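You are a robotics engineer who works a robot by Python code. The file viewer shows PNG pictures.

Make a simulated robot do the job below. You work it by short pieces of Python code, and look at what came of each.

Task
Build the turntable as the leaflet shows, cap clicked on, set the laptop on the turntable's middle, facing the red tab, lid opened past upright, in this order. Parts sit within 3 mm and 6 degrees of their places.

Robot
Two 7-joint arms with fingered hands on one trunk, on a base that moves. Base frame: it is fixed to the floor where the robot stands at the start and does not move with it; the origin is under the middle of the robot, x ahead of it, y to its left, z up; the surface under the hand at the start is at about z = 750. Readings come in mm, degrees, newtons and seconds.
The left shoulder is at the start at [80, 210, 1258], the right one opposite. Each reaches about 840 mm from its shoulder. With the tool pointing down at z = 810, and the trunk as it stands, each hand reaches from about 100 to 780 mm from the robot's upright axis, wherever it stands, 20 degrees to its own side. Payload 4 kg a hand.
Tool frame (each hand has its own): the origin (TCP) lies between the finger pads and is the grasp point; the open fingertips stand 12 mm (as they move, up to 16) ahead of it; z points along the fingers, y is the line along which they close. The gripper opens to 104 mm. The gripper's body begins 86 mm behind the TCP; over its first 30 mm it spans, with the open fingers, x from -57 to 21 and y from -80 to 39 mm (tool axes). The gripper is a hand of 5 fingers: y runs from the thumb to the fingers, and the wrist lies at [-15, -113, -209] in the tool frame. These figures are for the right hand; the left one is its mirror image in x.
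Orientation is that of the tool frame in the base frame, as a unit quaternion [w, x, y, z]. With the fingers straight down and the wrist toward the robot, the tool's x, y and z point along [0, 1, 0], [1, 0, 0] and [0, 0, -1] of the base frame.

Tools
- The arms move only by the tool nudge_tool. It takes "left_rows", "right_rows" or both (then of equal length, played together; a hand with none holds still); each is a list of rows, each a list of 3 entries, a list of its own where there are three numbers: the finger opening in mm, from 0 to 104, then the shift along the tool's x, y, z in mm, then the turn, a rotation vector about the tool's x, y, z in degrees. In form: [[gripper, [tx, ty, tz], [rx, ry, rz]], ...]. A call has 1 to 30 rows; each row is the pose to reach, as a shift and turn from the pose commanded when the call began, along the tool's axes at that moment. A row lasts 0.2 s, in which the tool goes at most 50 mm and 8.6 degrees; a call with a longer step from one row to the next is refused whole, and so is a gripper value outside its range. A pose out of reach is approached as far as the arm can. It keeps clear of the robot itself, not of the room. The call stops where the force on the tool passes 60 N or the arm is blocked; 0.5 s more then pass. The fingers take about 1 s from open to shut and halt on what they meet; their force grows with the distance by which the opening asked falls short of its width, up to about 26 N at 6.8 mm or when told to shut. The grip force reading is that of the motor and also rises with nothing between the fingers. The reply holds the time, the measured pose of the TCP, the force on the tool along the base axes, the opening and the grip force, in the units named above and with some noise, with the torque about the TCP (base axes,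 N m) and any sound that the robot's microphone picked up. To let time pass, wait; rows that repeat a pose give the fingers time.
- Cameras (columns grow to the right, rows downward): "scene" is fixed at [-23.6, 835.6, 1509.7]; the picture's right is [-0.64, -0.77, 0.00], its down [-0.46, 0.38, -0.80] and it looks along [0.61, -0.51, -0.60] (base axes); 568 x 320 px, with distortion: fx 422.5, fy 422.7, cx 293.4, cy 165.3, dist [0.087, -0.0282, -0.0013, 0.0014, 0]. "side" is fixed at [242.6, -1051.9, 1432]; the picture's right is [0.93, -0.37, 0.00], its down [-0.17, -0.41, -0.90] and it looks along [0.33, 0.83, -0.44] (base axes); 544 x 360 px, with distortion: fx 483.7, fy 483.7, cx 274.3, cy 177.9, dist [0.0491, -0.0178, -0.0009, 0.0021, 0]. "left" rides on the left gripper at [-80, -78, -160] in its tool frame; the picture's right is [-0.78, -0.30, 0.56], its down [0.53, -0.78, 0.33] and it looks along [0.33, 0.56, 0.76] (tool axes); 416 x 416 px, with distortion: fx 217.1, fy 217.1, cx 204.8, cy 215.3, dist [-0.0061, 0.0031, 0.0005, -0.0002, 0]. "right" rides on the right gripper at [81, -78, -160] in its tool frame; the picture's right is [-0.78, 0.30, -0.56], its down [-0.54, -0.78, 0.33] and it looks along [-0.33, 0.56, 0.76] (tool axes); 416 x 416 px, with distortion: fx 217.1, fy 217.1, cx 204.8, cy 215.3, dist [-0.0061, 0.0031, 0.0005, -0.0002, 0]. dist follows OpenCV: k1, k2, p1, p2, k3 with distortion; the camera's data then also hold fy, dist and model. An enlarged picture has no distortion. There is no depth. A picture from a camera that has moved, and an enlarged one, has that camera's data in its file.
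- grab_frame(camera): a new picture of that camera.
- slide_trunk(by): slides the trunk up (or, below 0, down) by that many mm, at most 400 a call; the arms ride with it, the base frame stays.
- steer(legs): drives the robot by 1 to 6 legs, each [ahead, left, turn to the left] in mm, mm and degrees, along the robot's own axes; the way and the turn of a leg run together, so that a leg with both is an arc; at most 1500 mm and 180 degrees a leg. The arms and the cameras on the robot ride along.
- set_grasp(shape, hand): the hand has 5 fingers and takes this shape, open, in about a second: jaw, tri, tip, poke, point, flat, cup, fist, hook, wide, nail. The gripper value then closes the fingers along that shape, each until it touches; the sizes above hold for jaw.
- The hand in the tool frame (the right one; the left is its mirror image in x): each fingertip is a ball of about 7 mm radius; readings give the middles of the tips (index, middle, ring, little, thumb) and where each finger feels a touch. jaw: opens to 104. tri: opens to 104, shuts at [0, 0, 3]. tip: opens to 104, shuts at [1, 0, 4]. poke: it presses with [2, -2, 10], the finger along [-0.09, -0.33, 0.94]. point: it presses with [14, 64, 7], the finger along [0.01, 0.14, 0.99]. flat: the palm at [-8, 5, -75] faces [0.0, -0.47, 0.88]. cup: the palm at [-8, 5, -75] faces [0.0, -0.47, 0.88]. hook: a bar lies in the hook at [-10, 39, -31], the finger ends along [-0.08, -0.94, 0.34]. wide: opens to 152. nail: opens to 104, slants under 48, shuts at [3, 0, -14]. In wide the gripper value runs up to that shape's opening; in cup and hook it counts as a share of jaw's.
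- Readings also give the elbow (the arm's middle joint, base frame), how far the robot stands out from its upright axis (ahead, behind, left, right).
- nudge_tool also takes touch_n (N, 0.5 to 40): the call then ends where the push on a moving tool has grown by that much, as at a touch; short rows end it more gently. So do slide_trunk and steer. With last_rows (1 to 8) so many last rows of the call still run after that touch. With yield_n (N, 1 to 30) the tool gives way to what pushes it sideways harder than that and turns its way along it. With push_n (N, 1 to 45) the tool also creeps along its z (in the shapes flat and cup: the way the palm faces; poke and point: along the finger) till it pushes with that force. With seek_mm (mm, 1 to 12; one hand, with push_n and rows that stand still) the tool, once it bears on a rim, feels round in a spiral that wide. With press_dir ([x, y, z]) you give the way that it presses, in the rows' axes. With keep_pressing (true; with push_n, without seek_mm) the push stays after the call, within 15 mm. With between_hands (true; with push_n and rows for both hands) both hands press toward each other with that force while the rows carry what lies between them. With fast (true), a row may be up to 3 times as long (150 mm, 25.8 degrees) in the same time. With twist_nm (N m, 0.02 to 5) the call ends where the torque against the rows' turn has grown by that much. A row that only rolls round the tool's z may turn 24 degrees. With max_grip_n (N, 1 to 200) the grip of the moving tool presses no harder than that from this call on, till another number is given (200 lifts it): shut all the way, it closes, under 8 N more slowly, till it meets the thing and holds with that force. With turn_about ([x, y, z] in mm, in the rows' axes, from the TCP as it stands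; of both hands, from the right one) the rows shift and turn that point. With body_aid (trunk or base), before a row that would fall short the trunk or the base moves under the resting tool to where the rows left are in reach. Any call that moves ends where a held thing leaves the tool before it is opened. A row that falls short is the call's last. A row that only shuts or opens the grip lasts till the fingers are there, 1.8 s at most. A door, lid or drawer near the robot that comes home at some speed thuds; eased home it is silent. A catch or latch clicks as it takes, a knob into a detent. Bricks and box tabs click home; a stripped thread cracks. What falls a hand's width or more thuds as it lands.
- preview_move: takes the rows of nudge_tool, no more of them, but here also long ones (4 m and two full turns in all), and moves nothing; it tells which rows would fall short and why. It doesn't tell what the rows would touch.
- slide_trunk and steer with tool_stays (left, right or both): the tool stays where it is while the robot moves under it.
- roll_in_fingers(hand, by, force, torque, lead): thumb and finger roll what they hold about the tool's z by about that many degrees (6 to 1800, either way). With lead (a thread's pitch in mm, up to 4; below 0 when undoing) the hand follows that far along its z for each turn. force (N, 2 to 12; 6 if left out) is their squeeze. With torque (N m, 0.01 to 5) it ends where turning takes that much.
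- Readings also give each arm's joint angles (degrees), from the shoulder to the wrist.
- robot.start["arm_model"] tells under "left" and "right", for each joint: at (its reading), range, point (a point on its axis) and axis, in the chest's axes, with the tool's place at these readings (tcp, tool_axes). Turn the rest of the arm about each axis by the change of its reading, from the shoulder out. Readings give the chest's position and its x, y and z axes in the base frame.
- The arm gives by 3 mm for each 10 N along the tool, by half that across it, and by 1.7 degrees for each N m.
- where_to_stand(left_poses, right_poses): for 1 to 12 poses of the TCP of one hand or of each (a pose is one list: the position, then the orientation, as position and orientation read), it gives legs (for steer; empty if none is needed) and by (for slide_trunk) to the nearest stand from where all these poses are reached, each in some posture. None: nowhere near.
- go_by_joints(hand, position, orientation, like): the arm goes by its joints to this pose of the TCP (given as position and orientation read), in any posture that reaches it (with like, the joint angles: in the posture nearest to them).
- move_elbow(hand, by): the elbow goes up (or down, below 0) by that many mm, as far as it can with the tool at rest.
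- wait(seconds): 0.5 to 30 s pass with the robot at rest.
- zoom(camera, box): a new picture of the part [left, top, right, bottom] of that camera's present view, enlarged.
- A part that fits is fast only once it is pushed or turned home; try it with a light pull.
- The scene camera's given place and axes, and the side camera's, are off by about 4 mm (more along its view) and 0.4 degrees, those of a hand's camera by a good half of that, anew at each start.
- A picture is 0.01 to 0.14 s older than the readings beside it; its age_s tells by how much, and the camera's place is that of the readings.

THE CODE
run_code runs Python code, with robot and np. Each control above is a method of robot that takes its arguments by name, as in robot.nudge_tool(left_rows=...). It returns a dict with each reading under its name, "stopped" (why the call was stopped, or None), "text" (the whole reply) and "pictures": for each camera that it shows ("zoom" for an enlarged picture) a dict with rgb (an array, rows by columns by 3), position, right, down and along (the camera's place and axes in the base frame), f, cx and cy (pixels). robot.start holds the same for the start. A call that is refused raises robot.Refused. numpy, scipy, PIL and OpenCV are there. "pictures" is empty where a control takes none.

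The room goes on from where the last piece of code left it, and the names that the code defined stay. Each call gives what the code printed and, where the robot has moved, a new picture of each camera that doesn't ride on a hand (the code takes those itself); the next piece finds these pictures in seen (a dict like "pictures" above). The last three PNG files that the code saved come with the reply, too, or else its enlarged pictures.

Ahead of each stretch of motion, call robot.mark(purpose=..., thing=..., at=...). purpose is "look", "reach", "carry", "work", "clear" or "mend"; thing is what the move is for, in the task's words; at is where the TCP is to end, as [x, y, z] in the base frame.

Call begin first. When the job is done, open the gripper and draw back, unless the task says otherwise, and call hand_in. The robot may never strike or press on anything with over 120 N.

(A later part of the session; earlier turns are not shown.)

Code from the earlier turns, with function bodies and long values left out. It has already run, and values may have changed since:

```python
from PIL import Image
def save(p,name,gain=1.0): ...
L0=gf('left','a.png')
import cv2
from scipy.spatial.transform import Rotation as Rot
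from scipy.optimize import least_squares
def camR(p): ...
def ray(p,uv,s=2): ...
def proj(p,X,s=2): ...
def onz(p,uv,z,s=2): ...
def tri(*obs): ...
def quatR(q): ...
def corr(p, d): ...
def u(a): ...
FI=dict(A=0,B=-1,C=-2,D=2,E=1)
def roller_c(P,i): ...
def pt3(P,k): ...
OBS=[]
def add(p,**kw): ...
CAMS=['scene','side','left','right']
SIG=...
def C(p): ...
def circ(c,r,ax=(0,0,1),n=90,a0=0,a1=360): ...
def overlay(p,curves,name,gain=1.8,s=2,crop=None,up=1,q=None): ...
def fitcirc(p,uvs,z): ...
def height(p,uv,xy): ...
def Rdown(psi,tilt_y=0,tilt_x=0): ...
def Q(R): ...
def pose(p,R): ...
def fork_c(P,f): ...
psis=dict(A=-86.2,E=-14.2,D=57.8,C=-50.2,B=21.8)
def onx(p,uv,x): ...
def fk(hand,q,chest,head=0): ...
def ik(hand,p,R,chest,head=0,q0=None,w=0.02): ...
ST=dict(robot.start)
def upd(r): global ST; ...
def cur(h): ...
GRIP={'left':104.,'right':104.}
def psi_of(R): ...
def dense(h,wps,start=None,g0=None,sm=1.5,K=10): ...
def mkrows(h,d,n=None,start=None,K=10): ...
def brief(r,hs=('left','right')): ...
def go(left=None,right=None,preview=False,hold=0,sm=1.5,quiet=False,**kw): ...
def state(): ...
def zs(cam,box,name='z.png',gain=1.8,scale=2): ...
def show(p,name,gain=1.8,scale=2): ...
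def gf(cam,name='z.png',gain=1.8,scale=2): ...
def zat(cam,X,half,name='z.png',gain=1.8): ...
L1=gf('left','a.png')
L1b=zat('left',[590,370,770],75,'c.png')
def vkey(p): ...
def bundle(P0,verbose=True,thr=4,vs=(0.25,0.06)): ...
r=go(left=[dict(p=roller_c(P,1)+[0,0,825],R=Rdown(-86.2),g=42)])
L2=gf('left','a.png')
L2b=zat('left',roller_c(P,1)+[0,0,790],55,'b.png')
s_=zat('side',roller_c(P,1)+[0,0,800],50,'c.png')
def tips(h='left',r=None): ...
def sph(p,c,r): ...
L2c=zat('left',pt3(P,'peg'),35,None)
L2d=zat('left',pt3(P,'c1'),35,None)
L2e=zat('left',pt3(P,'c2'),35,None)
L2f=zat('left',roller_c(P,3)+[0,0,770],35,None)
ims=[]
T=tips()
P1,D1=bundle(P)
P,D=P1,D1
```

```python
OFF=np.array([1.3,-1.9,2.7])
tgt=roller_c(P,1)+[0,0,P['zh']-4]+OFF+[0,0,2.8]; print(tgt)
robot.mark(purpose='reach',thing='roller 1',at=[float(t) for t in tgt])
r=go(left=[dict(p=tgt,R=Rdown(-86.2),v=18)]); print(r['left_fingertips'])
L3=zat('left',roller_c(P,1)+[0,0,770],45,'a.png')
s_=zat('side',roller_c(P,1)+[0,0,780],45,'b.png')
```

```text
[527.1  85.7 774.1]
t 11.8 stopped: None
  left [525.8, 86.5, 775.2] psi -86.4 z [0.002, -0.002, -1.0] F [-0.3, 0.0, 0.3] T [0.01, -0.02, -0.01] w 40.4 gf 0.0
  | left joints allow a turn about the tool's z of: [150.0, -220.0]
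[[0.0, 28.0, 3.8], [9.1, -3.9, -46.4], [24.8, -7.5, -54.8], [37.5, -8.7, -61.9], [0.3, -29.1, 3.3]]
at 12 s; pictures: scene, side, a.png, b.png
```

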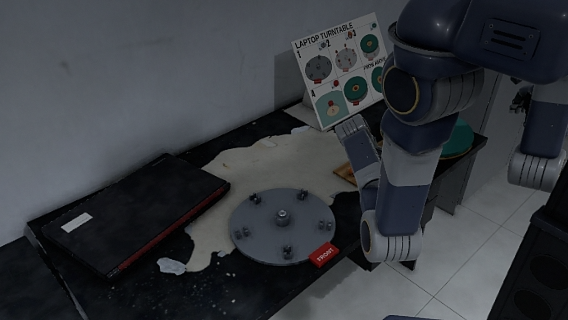

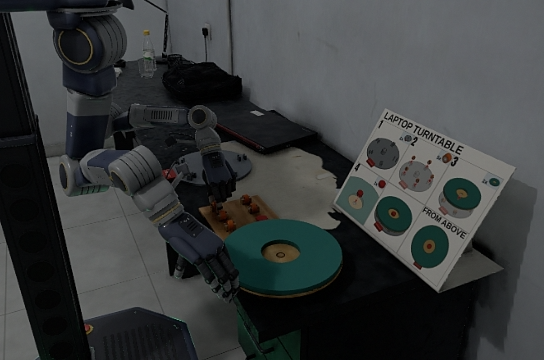

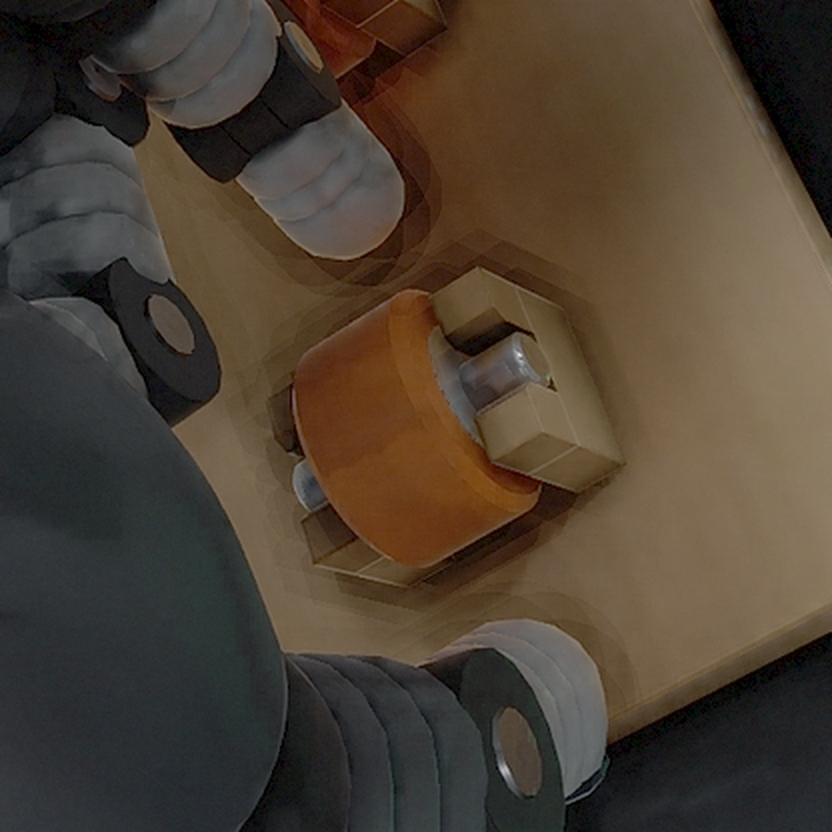

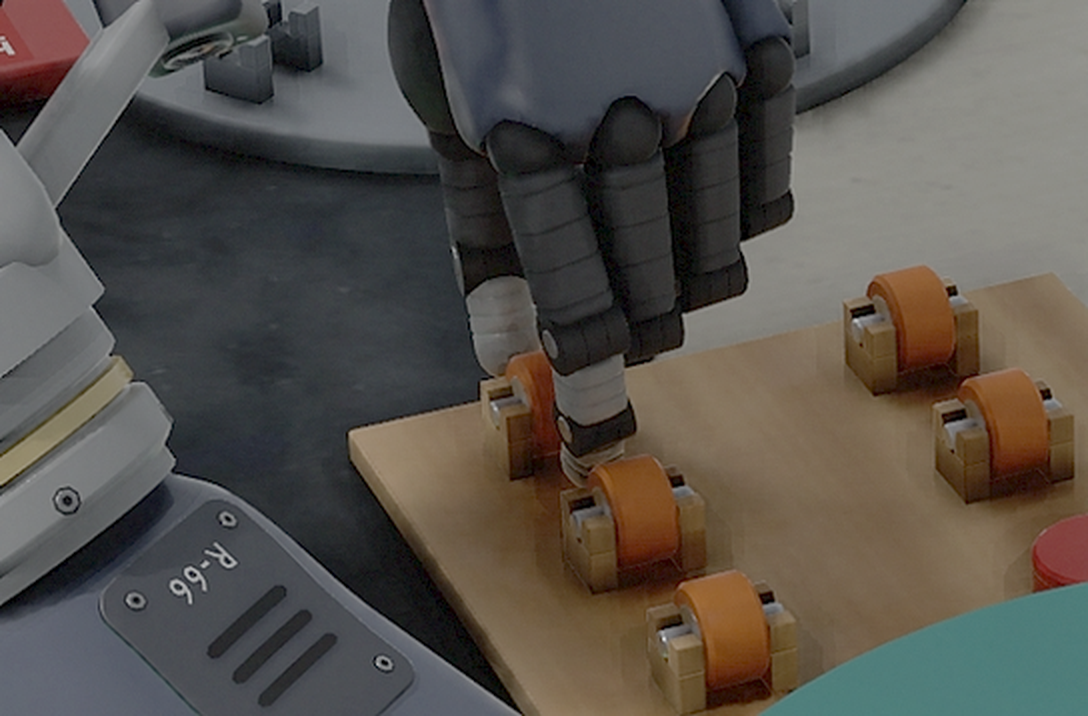

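```python
add(L3,R1a=(510,421),R1b=(464,302))
OBS[:]=[o for o in OBS if not(o[0] is L2f)]
P,D=bundle(P)
T=tips()
print(tri((C(L3),(341,196)),(C(s_),(590,460))),T[0]); print(tri((C(L3),(527,700)),(C(s_),(503,345))),T[4])
def roller_curves(c,ax):
    ax=np.array(ax,float); cs=[]
    for s in(-1,1): cs+=[circ(c+ax*5.7*s,12,ax),circ(c+ax*13.5*s,3,ax)]
    return cs
c1=roller_c(P,1)+[0,0,P['zh']-4]
overlay(L3,roller_curves(c1,u(P['tang']))+[sph(L3,T[0],7),sph(L3,T[4],7)],'a.png')
overlay(s_,[sph(s_,T[0],7),sph(s_,T[4],7)],'b.png',crop=(400,250,750,550),up=2)
print(c1, L3['position'], cur('left')[0]+cur('left')[1]@[-80,-78,-160])
```

```text
bx=591.59(0.8) by=370.58(0.7) ang=3.72(0.1) rin=97.55(0.2) rout=118.62(0.3) ht=6.64(0.1) zf=774.22(1.7) zpin=793.13(1.8) tx=526.04(0.6) ty=87.56(0.7) tang=3.73(0.2) dy=54.93(0.2) dx=90.22(0.3) hx=11.06(0.1) zh=772.78(1.6) capx=622.69(0.9) capy=-16.40(0.9) capz=765.89(1.7) pegx=595.29(1.0) pegy=-211.04(1.3) pegz=783.34(1.7) c1x=484.47(0.7) c1y=114.58(0.8) c2x=662.90(0.9) c2y=126.40(0.7) ztray=755.63(1.7) t1x=471.16(0.7) t1y=330.01(0.7) t2x=466.68(0.8) t2y=395.54(0.7) ztab=757.01(1.8) r4=0.07(0.3)
scene [-4.86, -1.13, 3.34, -0.01, -0.3, -0.07]
side [-2.44, -1.45, 1.17, -0.07, 0.1, 0.06]
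left [0.25, -0.31, 0.13, -0.32, 0.0, -0.26]
right [-1.26, -1.12, -0.01, -0.12, -0.0, 0.23]
('left', 0.0) [0.04, -0.07, -0.07, 0.02, 0.02, -0.03]
('left', 5.3) [-0.04, 0.07, 0.02, -0.04, -0.01, 0.02]
('left', 9.8) [-0.19, 0.16, 0.05, -0.04, -0.04, 0.0]
('left', 11.8) [0.19, -0.17, 0.0, 0.03, 0.04, -0.01]
('right', 0.0) [-0.02, -0.02, -0.0, -0.01, -0.0, 0.02]
rms 1.2745458435356547
('right', 'R3b') [ 1.3 -4.5]
('left', 'R2a') [-3.  -4.2]
(array([527.8,  60.4, 768.1]), array([0.5, 0.5])) [527.5  58.5 771.5]
(array([522.7, 116.7, 769.7]), array([0.2, 0.2])) [524.3 115.6 771.8]
[526.   87.6 768.8] [440.6 161.7 932.9] [440.8 159.7 934.9]
at 12 s; pictures: a.png, b.png
```

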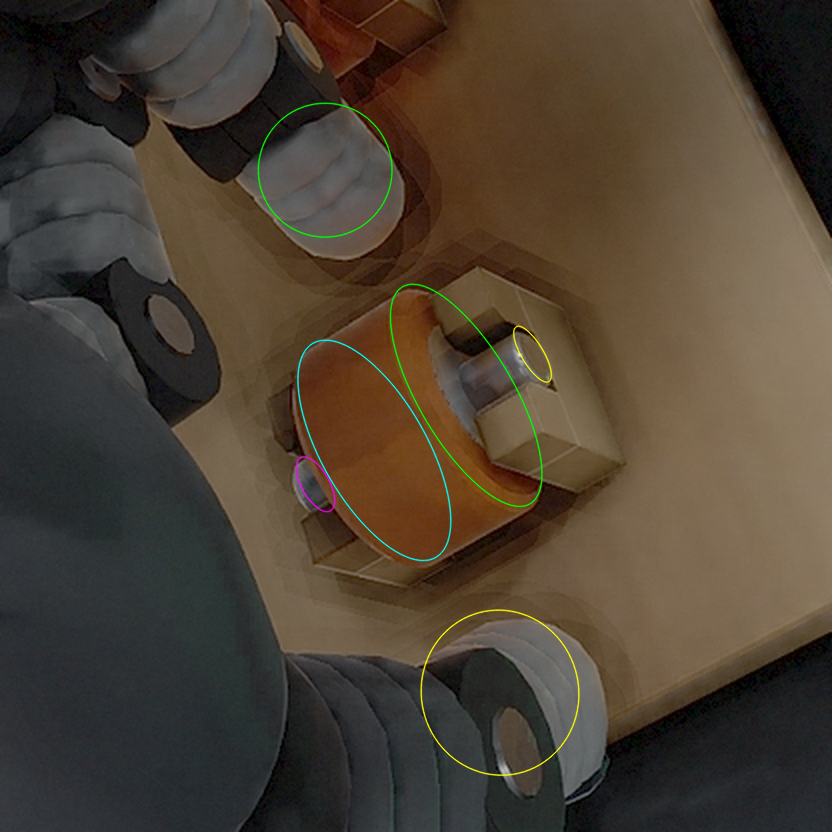

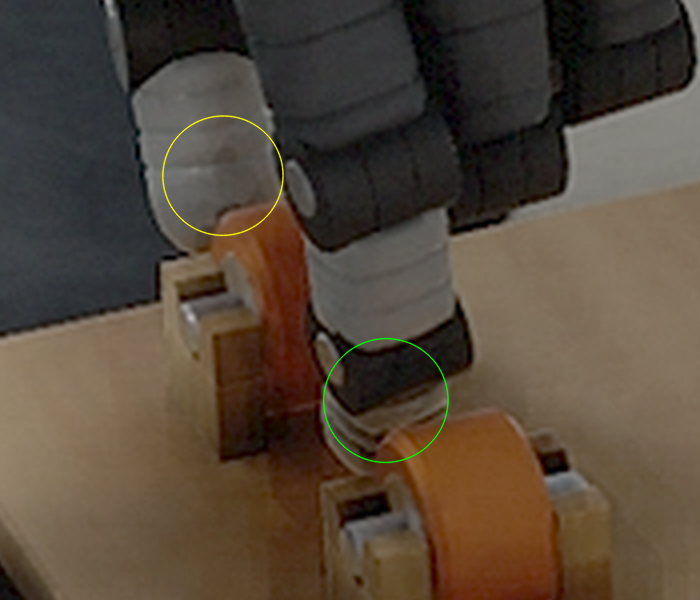

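```python
for i in range(5):
    z=robot.grab_frame(camera='left'); p=z['pictures']['left']
    print(p['position'],np.round(p['along'],4).tolist(),z.get('left_position'),z.get('left_orientation'),z.get('time'))
print(z['text'])
```

```text
[440.6 161.7 932.9] [0.3694, -0.5342, -0.7604] None None None
[440.6 161.7 932.9] [0.3694, -0.5342, -0.7604] None None None
[440.6 161.7 932.9] [0.3694, -0.5342, -0.7604] None None None
[440.6 161.7 932.9] [0.3694, -0.5342, -0.7604] None None None
[440.6 161.7 932.9] [0.3694, -0.5342, -0.7604] None None None
taken
at 12 s; pictures: none, as the robot has not moved
```

```python
for p in (L0,L1,L2,L3):
    t,R=p['tool']; print(np.round(R.T@(p['position']-t),2).tolist(), np.round(R.T@p['along'],4).tolist(),np.round(R.T@p['right'],4).tolist())
print([ (k,v) for k,v in seen['side'].items() if k!='rgb'])
def grip(h,g,n=1,**kw):
    r=upd(robot.nudge_tool(**{h+'_rows':[[g,[0,0,0],[0,0,0]]]*n},**kw)); GRIP[h]=g; brief(r,[h]); print(r[h+'_fingertips']); return r
robot.mark(purpose='reach',thing='roller 1',at=[float(t) for t in cur('left')[0]])
r=grip('left',0,max_grip_n=12)
L4=zat('left',c1,45,'a.png')
t,R=L4['tool']; print(L4['position'],R.T@(L4['position']-t))
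```

```text
[-78.07, -78.19, -158.82] [0.3312, 0.5545, 0.7635] [-0.7759, -0.3002, 0.5548]
[-78.87, -78.54, -158.6] [0.3314, 0.5564, 0.7619] [-0.7766, -0.2978, 0.5552]
[-81.26, -80.95, -158.52] [0.331, 0.5561, 0.7623] [-0.7758, -0.2996, 0.5553]
[-80.07, -80.01, -158.02] [0.3341, 0.5545, 0.7622] [-0.7766, -0.2964, 0.556]
[('position', array([  242.6, -1051.9,  1432. ])), ('right', array([ 0.9, -0.4,  0. ])), ('down', array([-0.2, -0.4, -0.9])), ('along', array([ 0.3,  0.8, -0.4])), ('f', 483.7), ('cx', 274.3), ('cy', 177.9), ('fy', 483.7), ('dist', array([ 0., -0., -0.,  0.,  0.])), ('model', 'radial'), ('age_s', 0.064)]
t 13.5 stopped: None
  left [526.2, 86.8, 775.2] psi -86.4 z [0.002, -0.002, -1.0] F [0.1, 0.9, 0.1] T [-0.01, 0.0, 0.02] w 21.5 gf 11.6
  | left_mean force: [-0.02, 0.16, -0.06]
  | left_touch: [[-0.7, 12.8, 4.2], -, -, -, [-1.5, -10.8, 2.2]]
  | right_mean force: [0.0, 0.15, -0.06]
  | left joints allow a turn about the tool's z of: [150.0, -220.0]
[[-1.6, 17.2, 4.8], [9.1, -5.0, -52.3], [25.3, -7.6, -60.3], [37.0, -8.0, -65.7], [0.3, -16.0, 2.1]]
[440.8 162.  932.9] [ -80.3  -80.  -158. ]
at 14 s; pictures: scene, side, a.png
```

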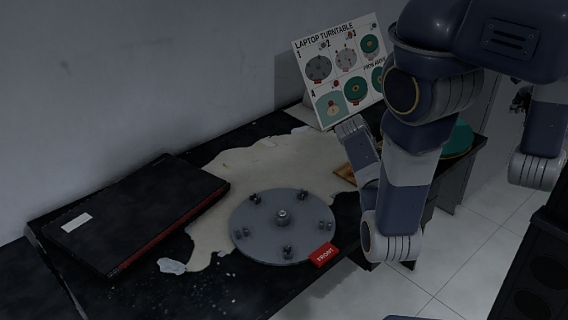

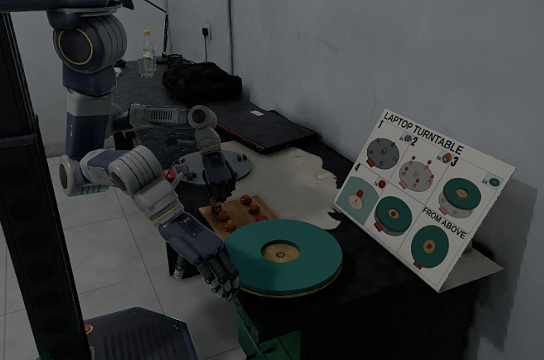

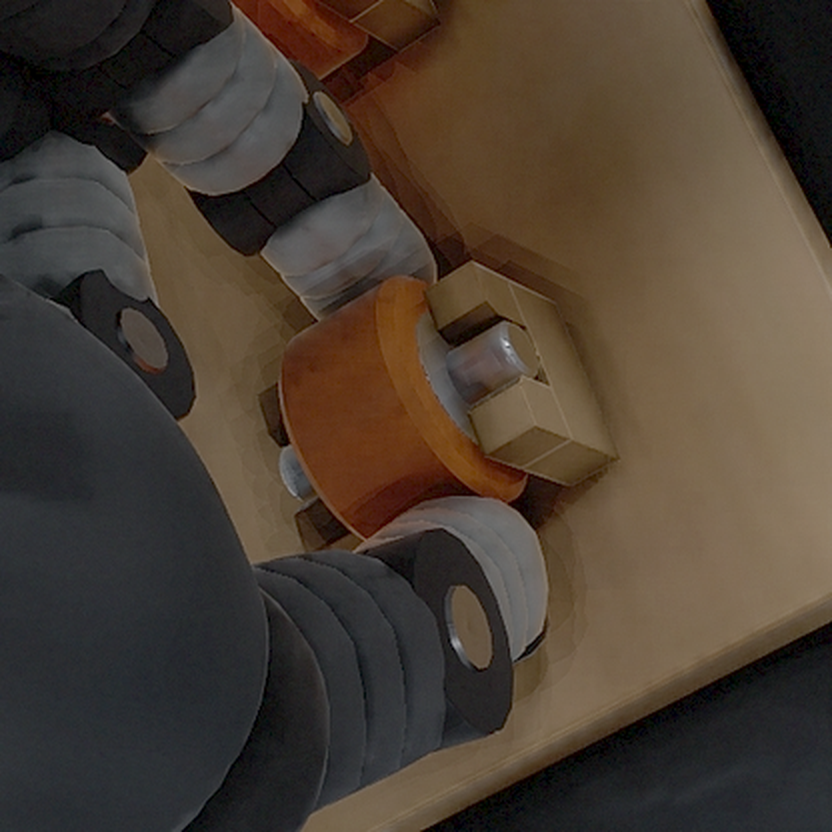

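```python
def fork_c(P,f): return np.array([P['bx'],P['by'],P['zf']-4])+u(P['ang']+72*FI[f])*(P['rin']+P['rout'])/2
pick_p,pick_R=cur('left'); rel=pick_R.T@(pick_p-c1)
Rf=Rdown(psis['A']); tgt=fork_c(P,'A')+Rf@rel
robot.mark(purpose='carry',thing='roller 1',at=[float(t) for t in tgt])
r=go(left=[dict(p=pick_p+[0,0,45],v=25),dict(p=tgt+[0,0,45],R=Rf),dict(p=tgt+[0,0,20],v=20)])
print(r['left_fingertips'])
L5=zat('left',fork_c(P,'A')+[0,0,10],45,'a.png',gain=2.2)
s5=zat('side',fork_c(P,'A')+[0,0,10],45,'b.png',gain=2.2)
c5=zat('scene',fork_c(P,'A')+[0,0,10],47,'c.png',gain=2.2)
```

```text
t 16.7 stopped: None
  left [699.3, 379.3, 796.1] psi -86.4 z [0.002, -0.002, -1.0] F [0.6, -0.3, -0.8] T [0.01, 0.04, -0.02] w 21.3 gf 12.2
  | left_touch: [[-1.3, 13.6, 3.3], -, -, -, [-1.1, -10.5, 1.2]]
  | left joints allow a turn about the tool's z of: [80.0, -260.0]
[[-1.6, 17.2, 4.8], [9.1, -3.7, -58.5], [25.3, -4.4, -65.2], [37.2, -6.5, -69.4], [-0.3, -15.4, 1.7]]
at 17 s; pictures: scene, side, a.png, b.png, c.png
```

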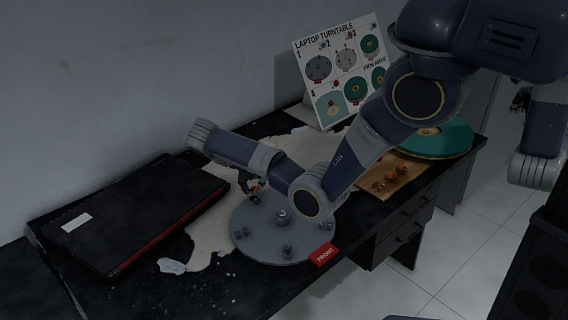

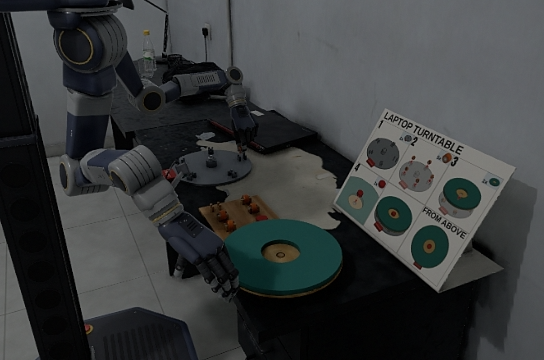

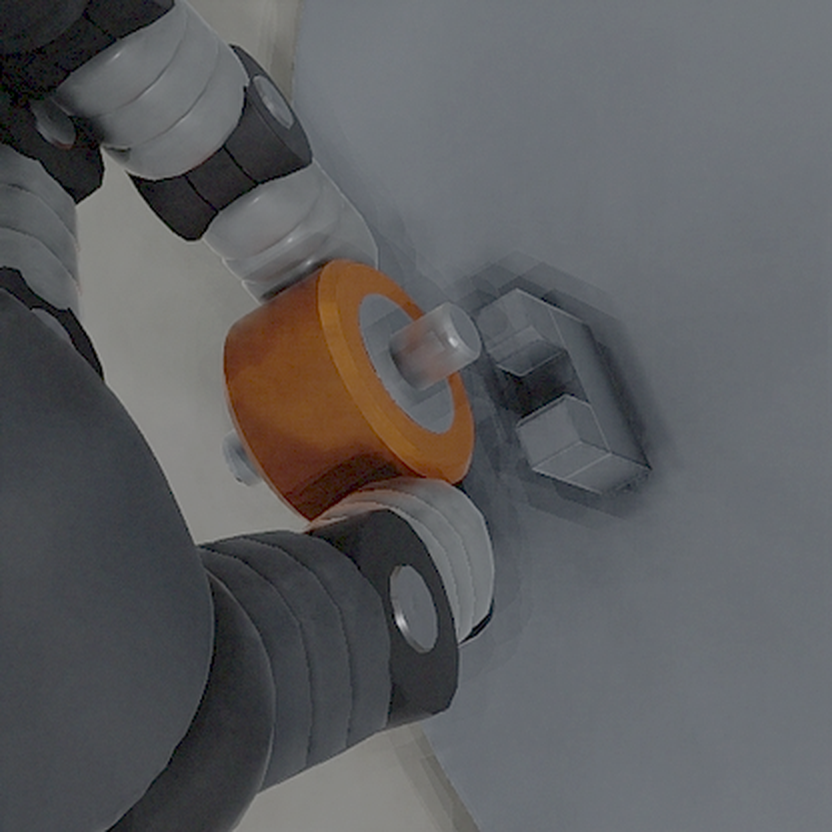

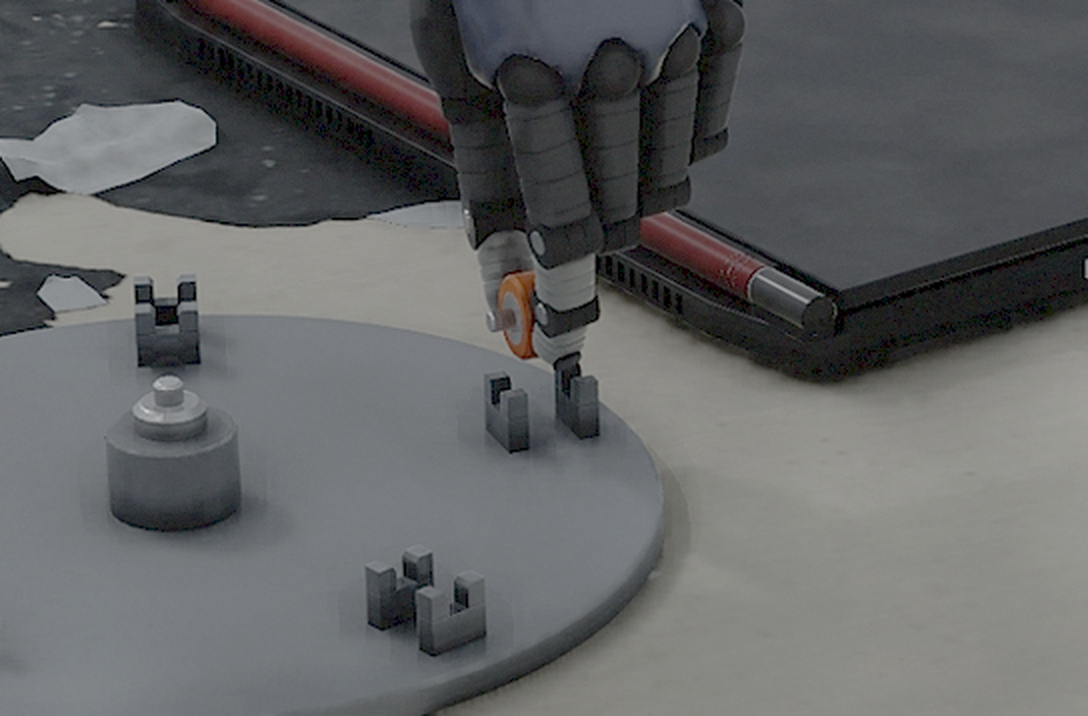

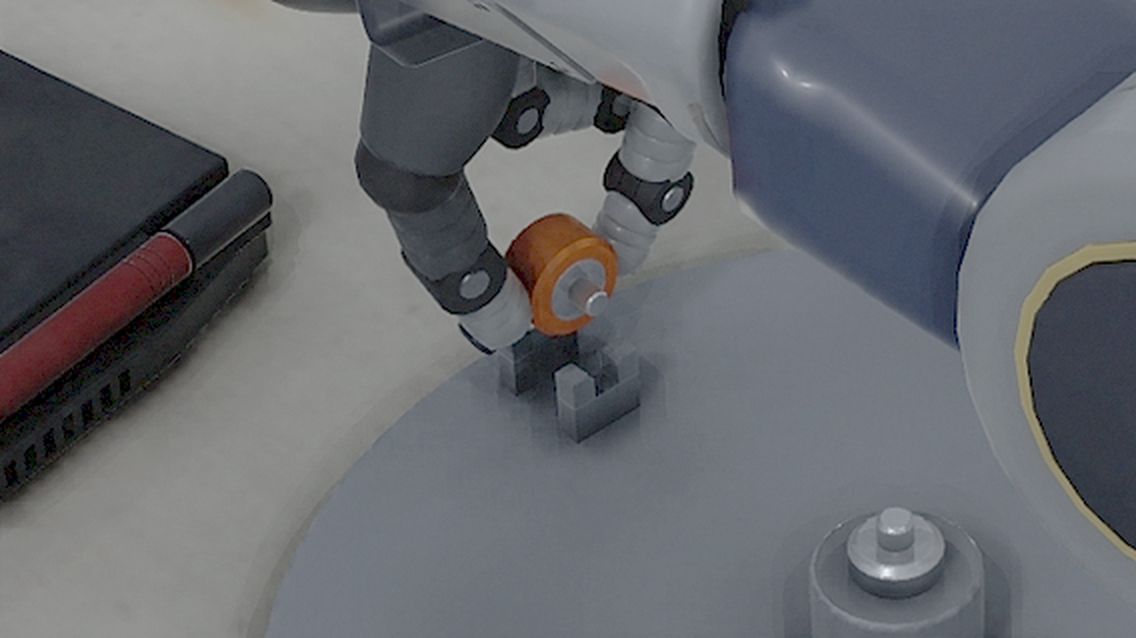

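```python
from scipy.spatial import ConvexHull
from skimage import measure as _m
```

```text
Traceback (most recent call last):
  File "code27", line 3, in <module>
    from skimage import measure as _m
ModuleNotFoundError: No module named 'skimage'
at 17 s; pictures: none, as the robot has not moved
```

```python
from scipy.spatial import ConvexHull
def orange_pts(p,c,rad_mm=22,lev=0.33):
    a=cv2.resize(p['rgb'].astype(np.float32),None,fx=2,fy=2,interpolation=cv2.INTER_CUBIC)
    a=cv2.GaussianBlur(a,(0,0),1.0)
    o=(a[...,0]-a[...,2])/(a[...,0]+a[...,2]+6)
    m=(o>lev).astype(np.uint8)
    q=C(p); uv=proj(q,c)[0]; sc=2*p['f']/((np.array(c)-q['position'])@q['along'])
    yy,xx=np.mgrid[:m.shape[0],:m.shape[1]]; m[(xx-uv[0])**2+(yy-uv[1])**2>(rad_mm*sc)**2]=0
    cs,_=cv2.findContours(m,cv2.RETR_LIST,cv2.CHAIN_APPROX_NONE)
    pts=np.concatenate([k[:,0,:] for k in cs if len(k)>30]).astype(float)
    return pts[::max(1,len(pts)//300)],sc
def polyd(pts,poly):
    A=poly; B=np.roll(poly,-1,0); d=B-A
    t=np.clip(((pts[:,None]-A)*d).sum(2)/((d*d).sum(1)+1e-9),0,1)
    return np.linalg.norm(pts[:,None]-(A+t[...,None]*d),axis=2).min(1)
def axis_of(yaw,pit): return np.array([np.cos(np.radians(pit))*np.cos(np.radians(yaw)),np.cos(np.radians(pit))*np.sin(np.radians(yaw)),np.sin(np.radians(pit))])
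SH=np.array([12,7,1.2,7.0])
def rmodel(q,c,ax,sh):
    R_,hw,ch,rh=sh
    X=np.concatenate([circ(c+ax*s*(hw-ch),R_,ax,48) for s in(-1,1)]+[circ(c+ax*s*hw,R_-ch,ax,48) for s in(-1,1)])
    uv=proj(q,X); hull=uv[ConvexHull(uv).vertices]
    s=np.sign((q['position']-c)@ax)
    return hull,proj(q,circ(c+ax*s*hw,rh,ax,48))
def fit_roller(views,c0,yaw0,shape=False,prior=None,out=None):
    data=[(C(p),)+orange_pts(p,c0) for p in views]
    def res(x):
        c=x[:3]; ax=axis_of(x[3],x[4]); sh=x[5:] if shape else SH; r=[]
        for q,pts,sc in data:
            hull,hub=rmodel(q,c,ax,sh); r.append(np.minimum(polyd(pts,hull),polyd(pts,hub))/sc)
        if prior is not None: r.append(prior(c))
        return np.concatenate(r)
    x=np.r_[c0,yaw0,0,SH] if shape else np.r_[c0,yaw0,0]
    for fs in(1.0,0.4,0.15):
        s=least_squares(res,x,loss='cauchy',f_scale=fs,diff_step=None,x_scale=1.0,max_nfev=40); x=s.x
    print('roller',np.round(x,2).tolist(),'inliers %.2f'%np.mean(np.abs(s.fun)<0.25))
    if out:
        tiles=[]
        for p,(q,pts,sc) in zip(views,data):
            show(p,'t.png'); im=np.array(Image.open('t.png')); hull,hub=rmodel(q,x[:3],axis_of(x[3],x[4]),x[5:] if shape else SH)
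            for k in(hull,hub): cv2.polylines(im,[np.round(k*16).astype(np.int32)],True,(0,255,0),1,cv2.LINE_AA,4)
            for s_ in(-1,1):
                k=proj(q,circ(x[:3]+axis_of(x[3],x[4])*14*s_,3,axis_of(x[3],x[4]))); cv2.polylines(im,[np.round(k*16).astype(np.int32)],True,(255,255,0),1,cv2.LINE_AA,4)
            for t in pts: im[int(t[1]),int(t[0])]=(0,255,255)
            uv=proj(q,x[:3])[0]; h=int(22*sc); tiles.append(cv2.resize(cv2.getRectSubPix(im,(2*h,2*h),tuple(map(float,uv))),(500,500),interpolation=cv2.INTER_CUBIC))
        Image.fromarray(np.hstack(tiles)).save(out)
    return x
add(L5,FAip_=(546,431),FAim_=(506,316))
c0=fork_c(P,'A')+[0,0,20]
x5=fit_roller([L5,s5,c5],c0,3.7,shape=True,out='a.png')
print(fork_c(P,'A'))
overlay(L5,[pt3(P,k)[None] for k in('FAi+','FAi-')],'b.png',gain=2.2,crop=(400,230,700,530),up=3)
```

```text
roller [699.43, 378.31, 792.56, 1.53, -2.66, 11.93, 7.23, 1.87, 7.54] inliers 0.53
[699.4 377.6 770.2]
at 17 s; pictures: t.png, a.png, b.png
```

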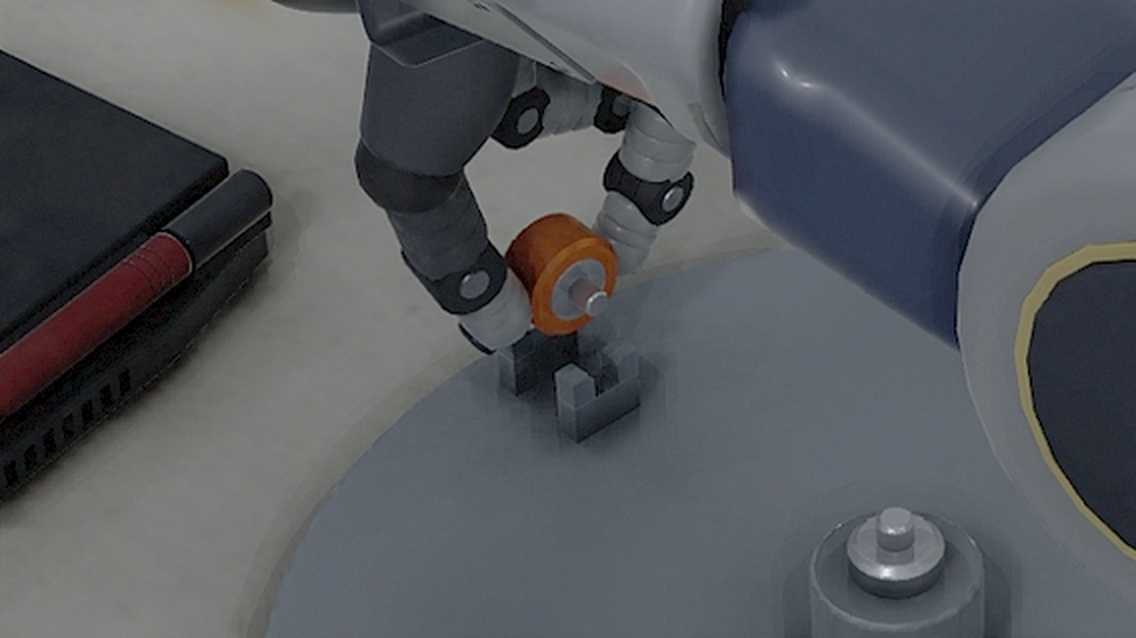

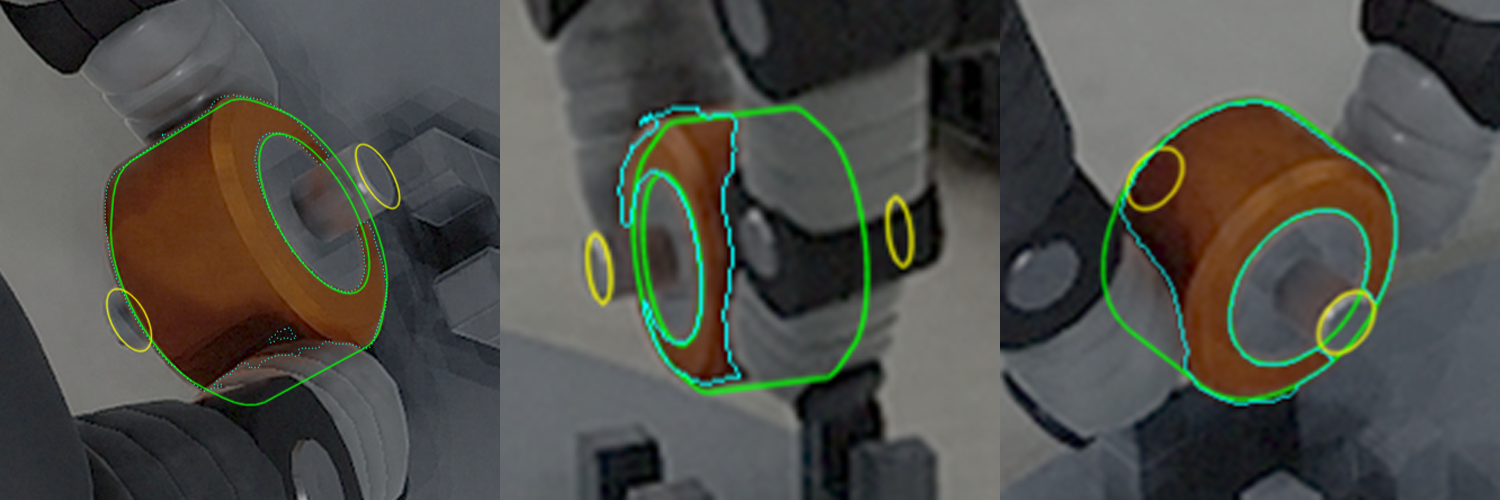

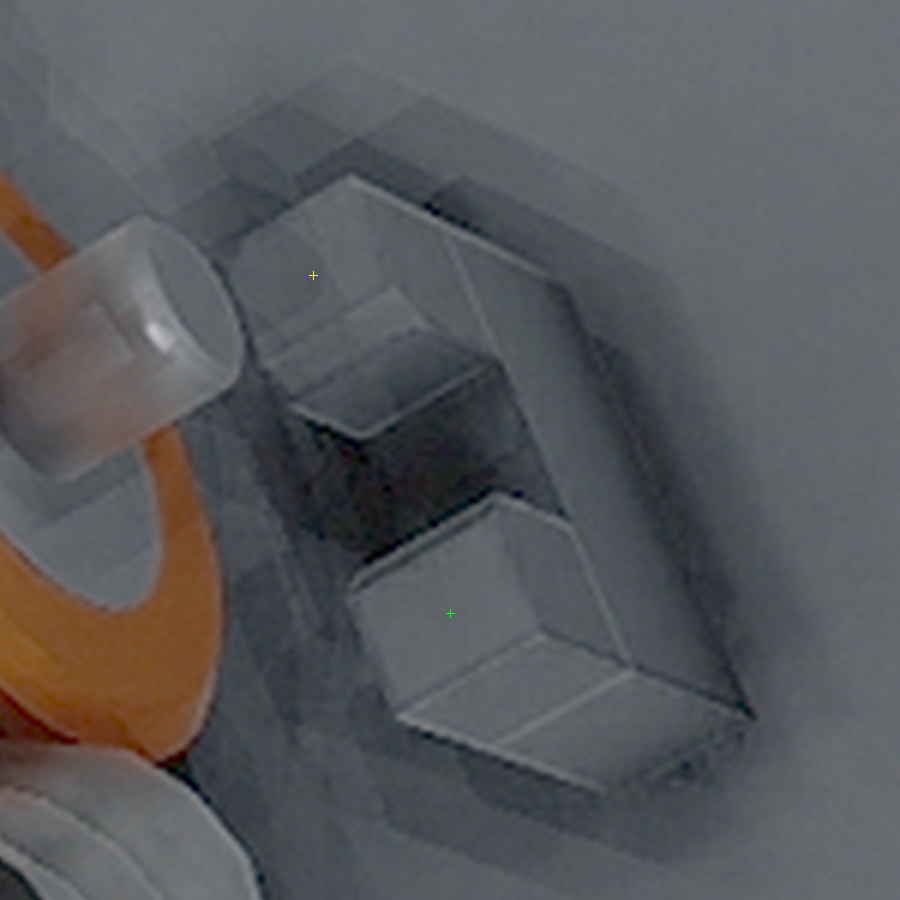

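```python
SH=np.array([12,7.1,1.6,7.5])
p,R=cur('left'); d=fork_c(P,'A')-x5[:3]; print(d)
Rn=Rot.from_euler('z',1.0,degrees=True).as_matrix()@R
robot.mark(purpose='carry',thing='roller 1',at=[float(t) for t in p+d])
r=go(left=[dict(p=p+[d[0],d[1],-8],R=Rn,v=5),dict(p=p+d+[0,0,0.2],v=3.5)],touch_n=4)
print(r['left_fingertips'])
L6=zat('left',fork_c(P,'A'),45,None); s6=zat('side',fork_c(P,'A'),45,None); c6=zat('scene',fork_c(P,'A'),47,None)
x6=fit_roller([L6,c6],fork_c(P,'A'),3.7,out='a.png'); show(L6,'b.png',2.2)
```

```text
[  0.   -0.7 -22.3]
t 18.8 stopped: None
  left [699.6, 378.6, 775.0] psi -85.5 z [-0.004, 0.002, -1.0] F [0.0, 0.8, 0.0] T [-0.04, -0.01, 0.02] w 21.3 gf 12.3
  | left_touch: [[-0.7, 13.1, 3.7], -, -, -, [-1.3, -11.0, 2.0]]
  | left joints allow a turn about the tool's z of: [60.0, -250.0]
[[-1.6, 17.2, 4.8], [9.1, -3.7, -58.5], [25.3, -4.4, -65.2], [37.2, -6.5, -69.4], [-0.3, -15.4, 1.7]]
roller [699.88, 376.7, 769.96, 3.01, -3.35] inliers 0.48
at 19 s; pictures: scene, side, t.png, a.png, b.png
```

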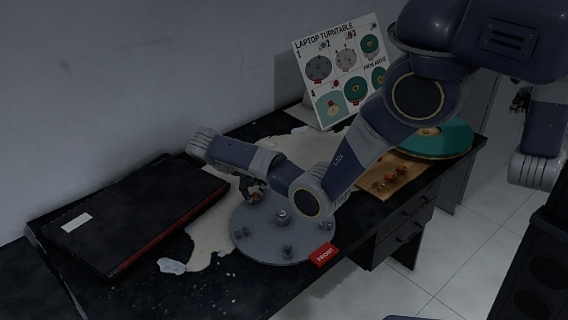

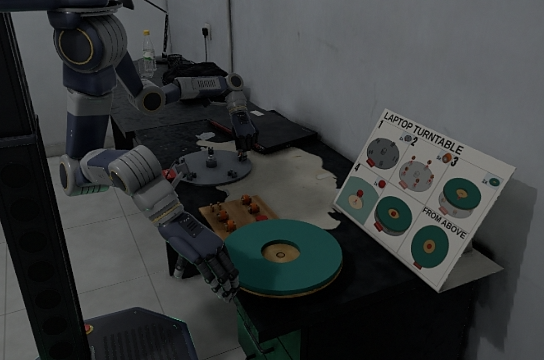

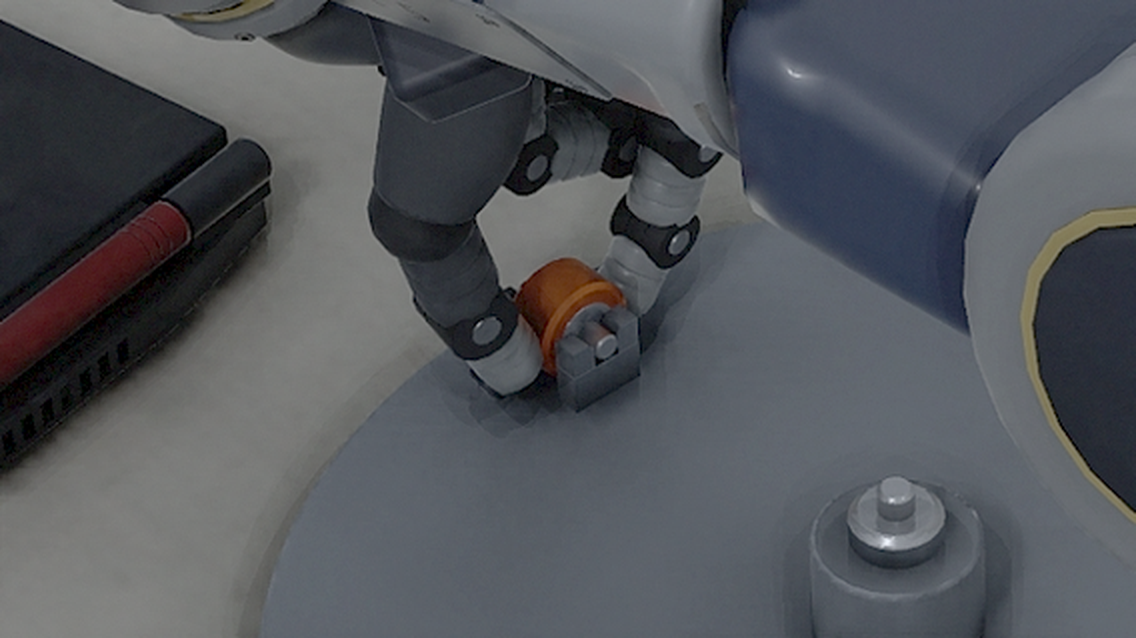

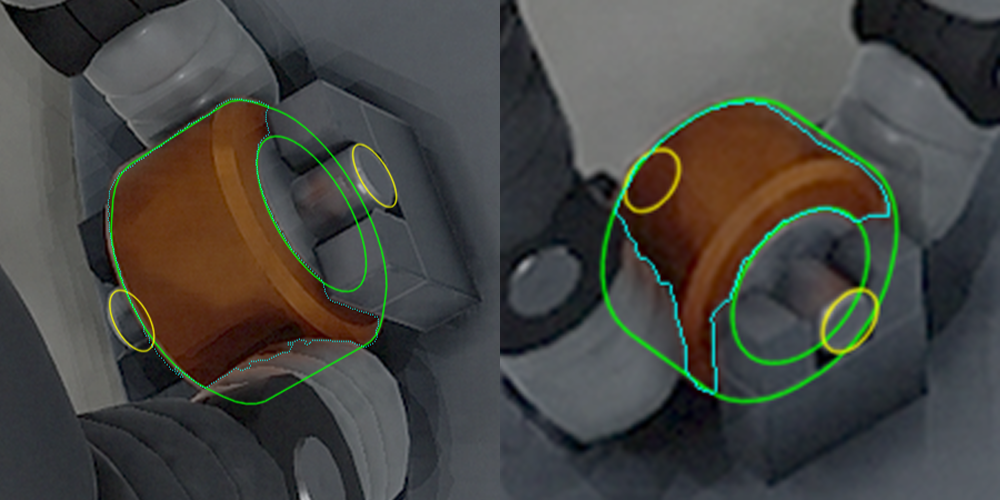

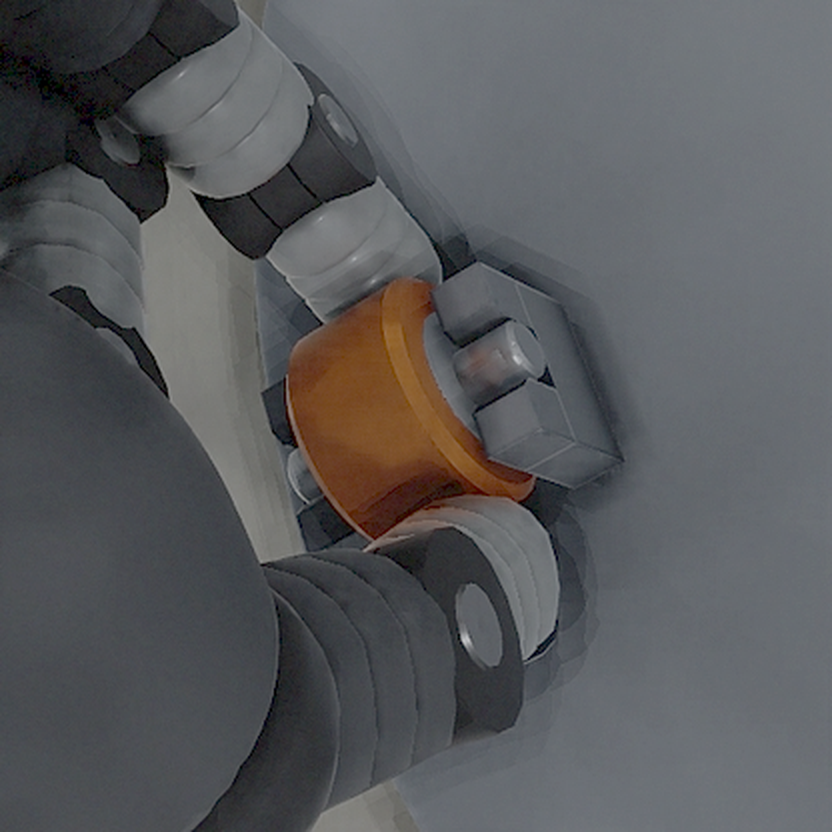

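```python
def _orth(M): U,_,Vt=np.linalg.svd(M); return U@Vt
al=np.array([0.3320,0.5553,0.7624]); ri=np.array([-0.7762,-0.2980,0.5555]); 
CT={'left':(np.array([-80.,-78,-160]),_orth(np.array([ri,np.cross(al,ri),al])))}
al2=al*[-1,1,1]; ri2=-ri*[-1,1,1]
CT['right']=(np.array([80.,-78,-160]),_orth(np.array([ri2,np.cross(al2,ri2),al2])))
def hp_of(p):
    off,M=CT[p['cam']]; R=camR(p).T@M; return p['position']-R@off,R
def rd(h): return np.array(ST[h+'_position'],float),quatR(ST[h+'_orientation'])
def cur(h):
    p=robot.grab_frame(camera=h)['pictures'][h]; p['cam']=h; return hp_of(p)
for p,c in((L3,c1),(L4,c1),(L5,x5[:3]),(L6,x6[:3])):
    t,R=hp_of(p); print(t,round(psi_of(R),2),np.round(R[:,2],4).tolist(),'roller in tool',R.T@(c-t),'read',p['tool'][0])
print(cur('right'),rd('right'))
def pick_pose(i,psi=None):
    R=Rdown(P['tang']-90); return roller_c(P,i)+[0,0,P['zh']-4]-R@np.array([0,0,4.0]),R
p,R=cur('left')
robot.mark(purpose='clear',thing='roller 1',at=[float(t) for t in p+[0,0,45]])
r=go(left=[dict(g=42,n=2),dict(n=1),dict(p=p+[0,0,45],v=25)],sm=1)
L7=zat('left',fork_c(P,'A'),40,'a.png',2.2)
tp,tR=pick_pose(2)
robot.mark(purpose='reach',thing='roller 2',at=[float(t) for t in tp])
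r=go(left=[dict(p=tp+[0,0,48],R=tR),dict(p=tp+[0,0,30],v=20)])
print(cur('left')[0],tp)
L8=zat('left',roller_c(P,2)+[0,0,770],45,None); overlay(L8,roller_curves(roller_c(P,2)+[0,0,P['zh']-4],u(P['tang']))+[pt3(P,k)[None] for k in('R2a','R2b')],'b.png')
s7=zat('side',fork_c(P,'A'),45,'c.png',2.2)
```

```text
[525.9  88.7 773.3] -86.32 [0.0029, -0.0017, -1.0] roller in tool [0.1 1.2 4.5] read [525.8  86.5 775.2]
[526.2  89.1 773.3] -86.28 [0.0033, -0.0018, -1.0] roller in tool [-0.3  1.5  4.5] read [526.2  86.8 775.2]
[699.2 379.9 796.7] -86.26 [0.0035, -0.0003, -1.0] roller in tool [0.1 1.6 4.2] read [699.3 379.3 796.1]
[699.3 378.6 774.5] -85.45 [-0.0045, -0.0005, -1.0] roller in tool [0.4 1.9 4.5] read [699.6 378.6 775. ]
(array([ 393.1, -341.6,  869.2]), array([[ 0.7,  0.7, -0. ],
       [ 0.7, -0.7, -0. ],
       [-0. , -0. , -1. ]])) (array([ 392.6, -342.1,  868.6]), array([[ 0.7,  0.7, -0. ],
       [ 0.7, -0.7, -0. ],
       [-0. , -0. , -1. ]]))
t 21.4 stopped: None
  left [698.0, 377.4, 819.3] psi -85.5 z [-0.002, 0.002, -1.0] F [-0.9, -0.7, 0.0] T [0.02, 0.0, -0.05] w 41.3 gf 0.0
  | left joints allow a turn about the tool's z of: [90.0, -260.0]
t 23.9 stopped: None
  left [532.7, 30.0, 803.6] psi -86.1 z [-0.0, 0.004, -1.0] F [0.5, 0.3, 1.0] T [0.02, -0.02, 0.01] w 41.3 gf 0.0
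  | left joints allow a turn about the tool's z of: [140.0, -200.0]
[531.4  30.6 802.3] [529.6  32.7 772.8]
at 24 s; pictures: scene, side, a.png, b.png, c.png
```

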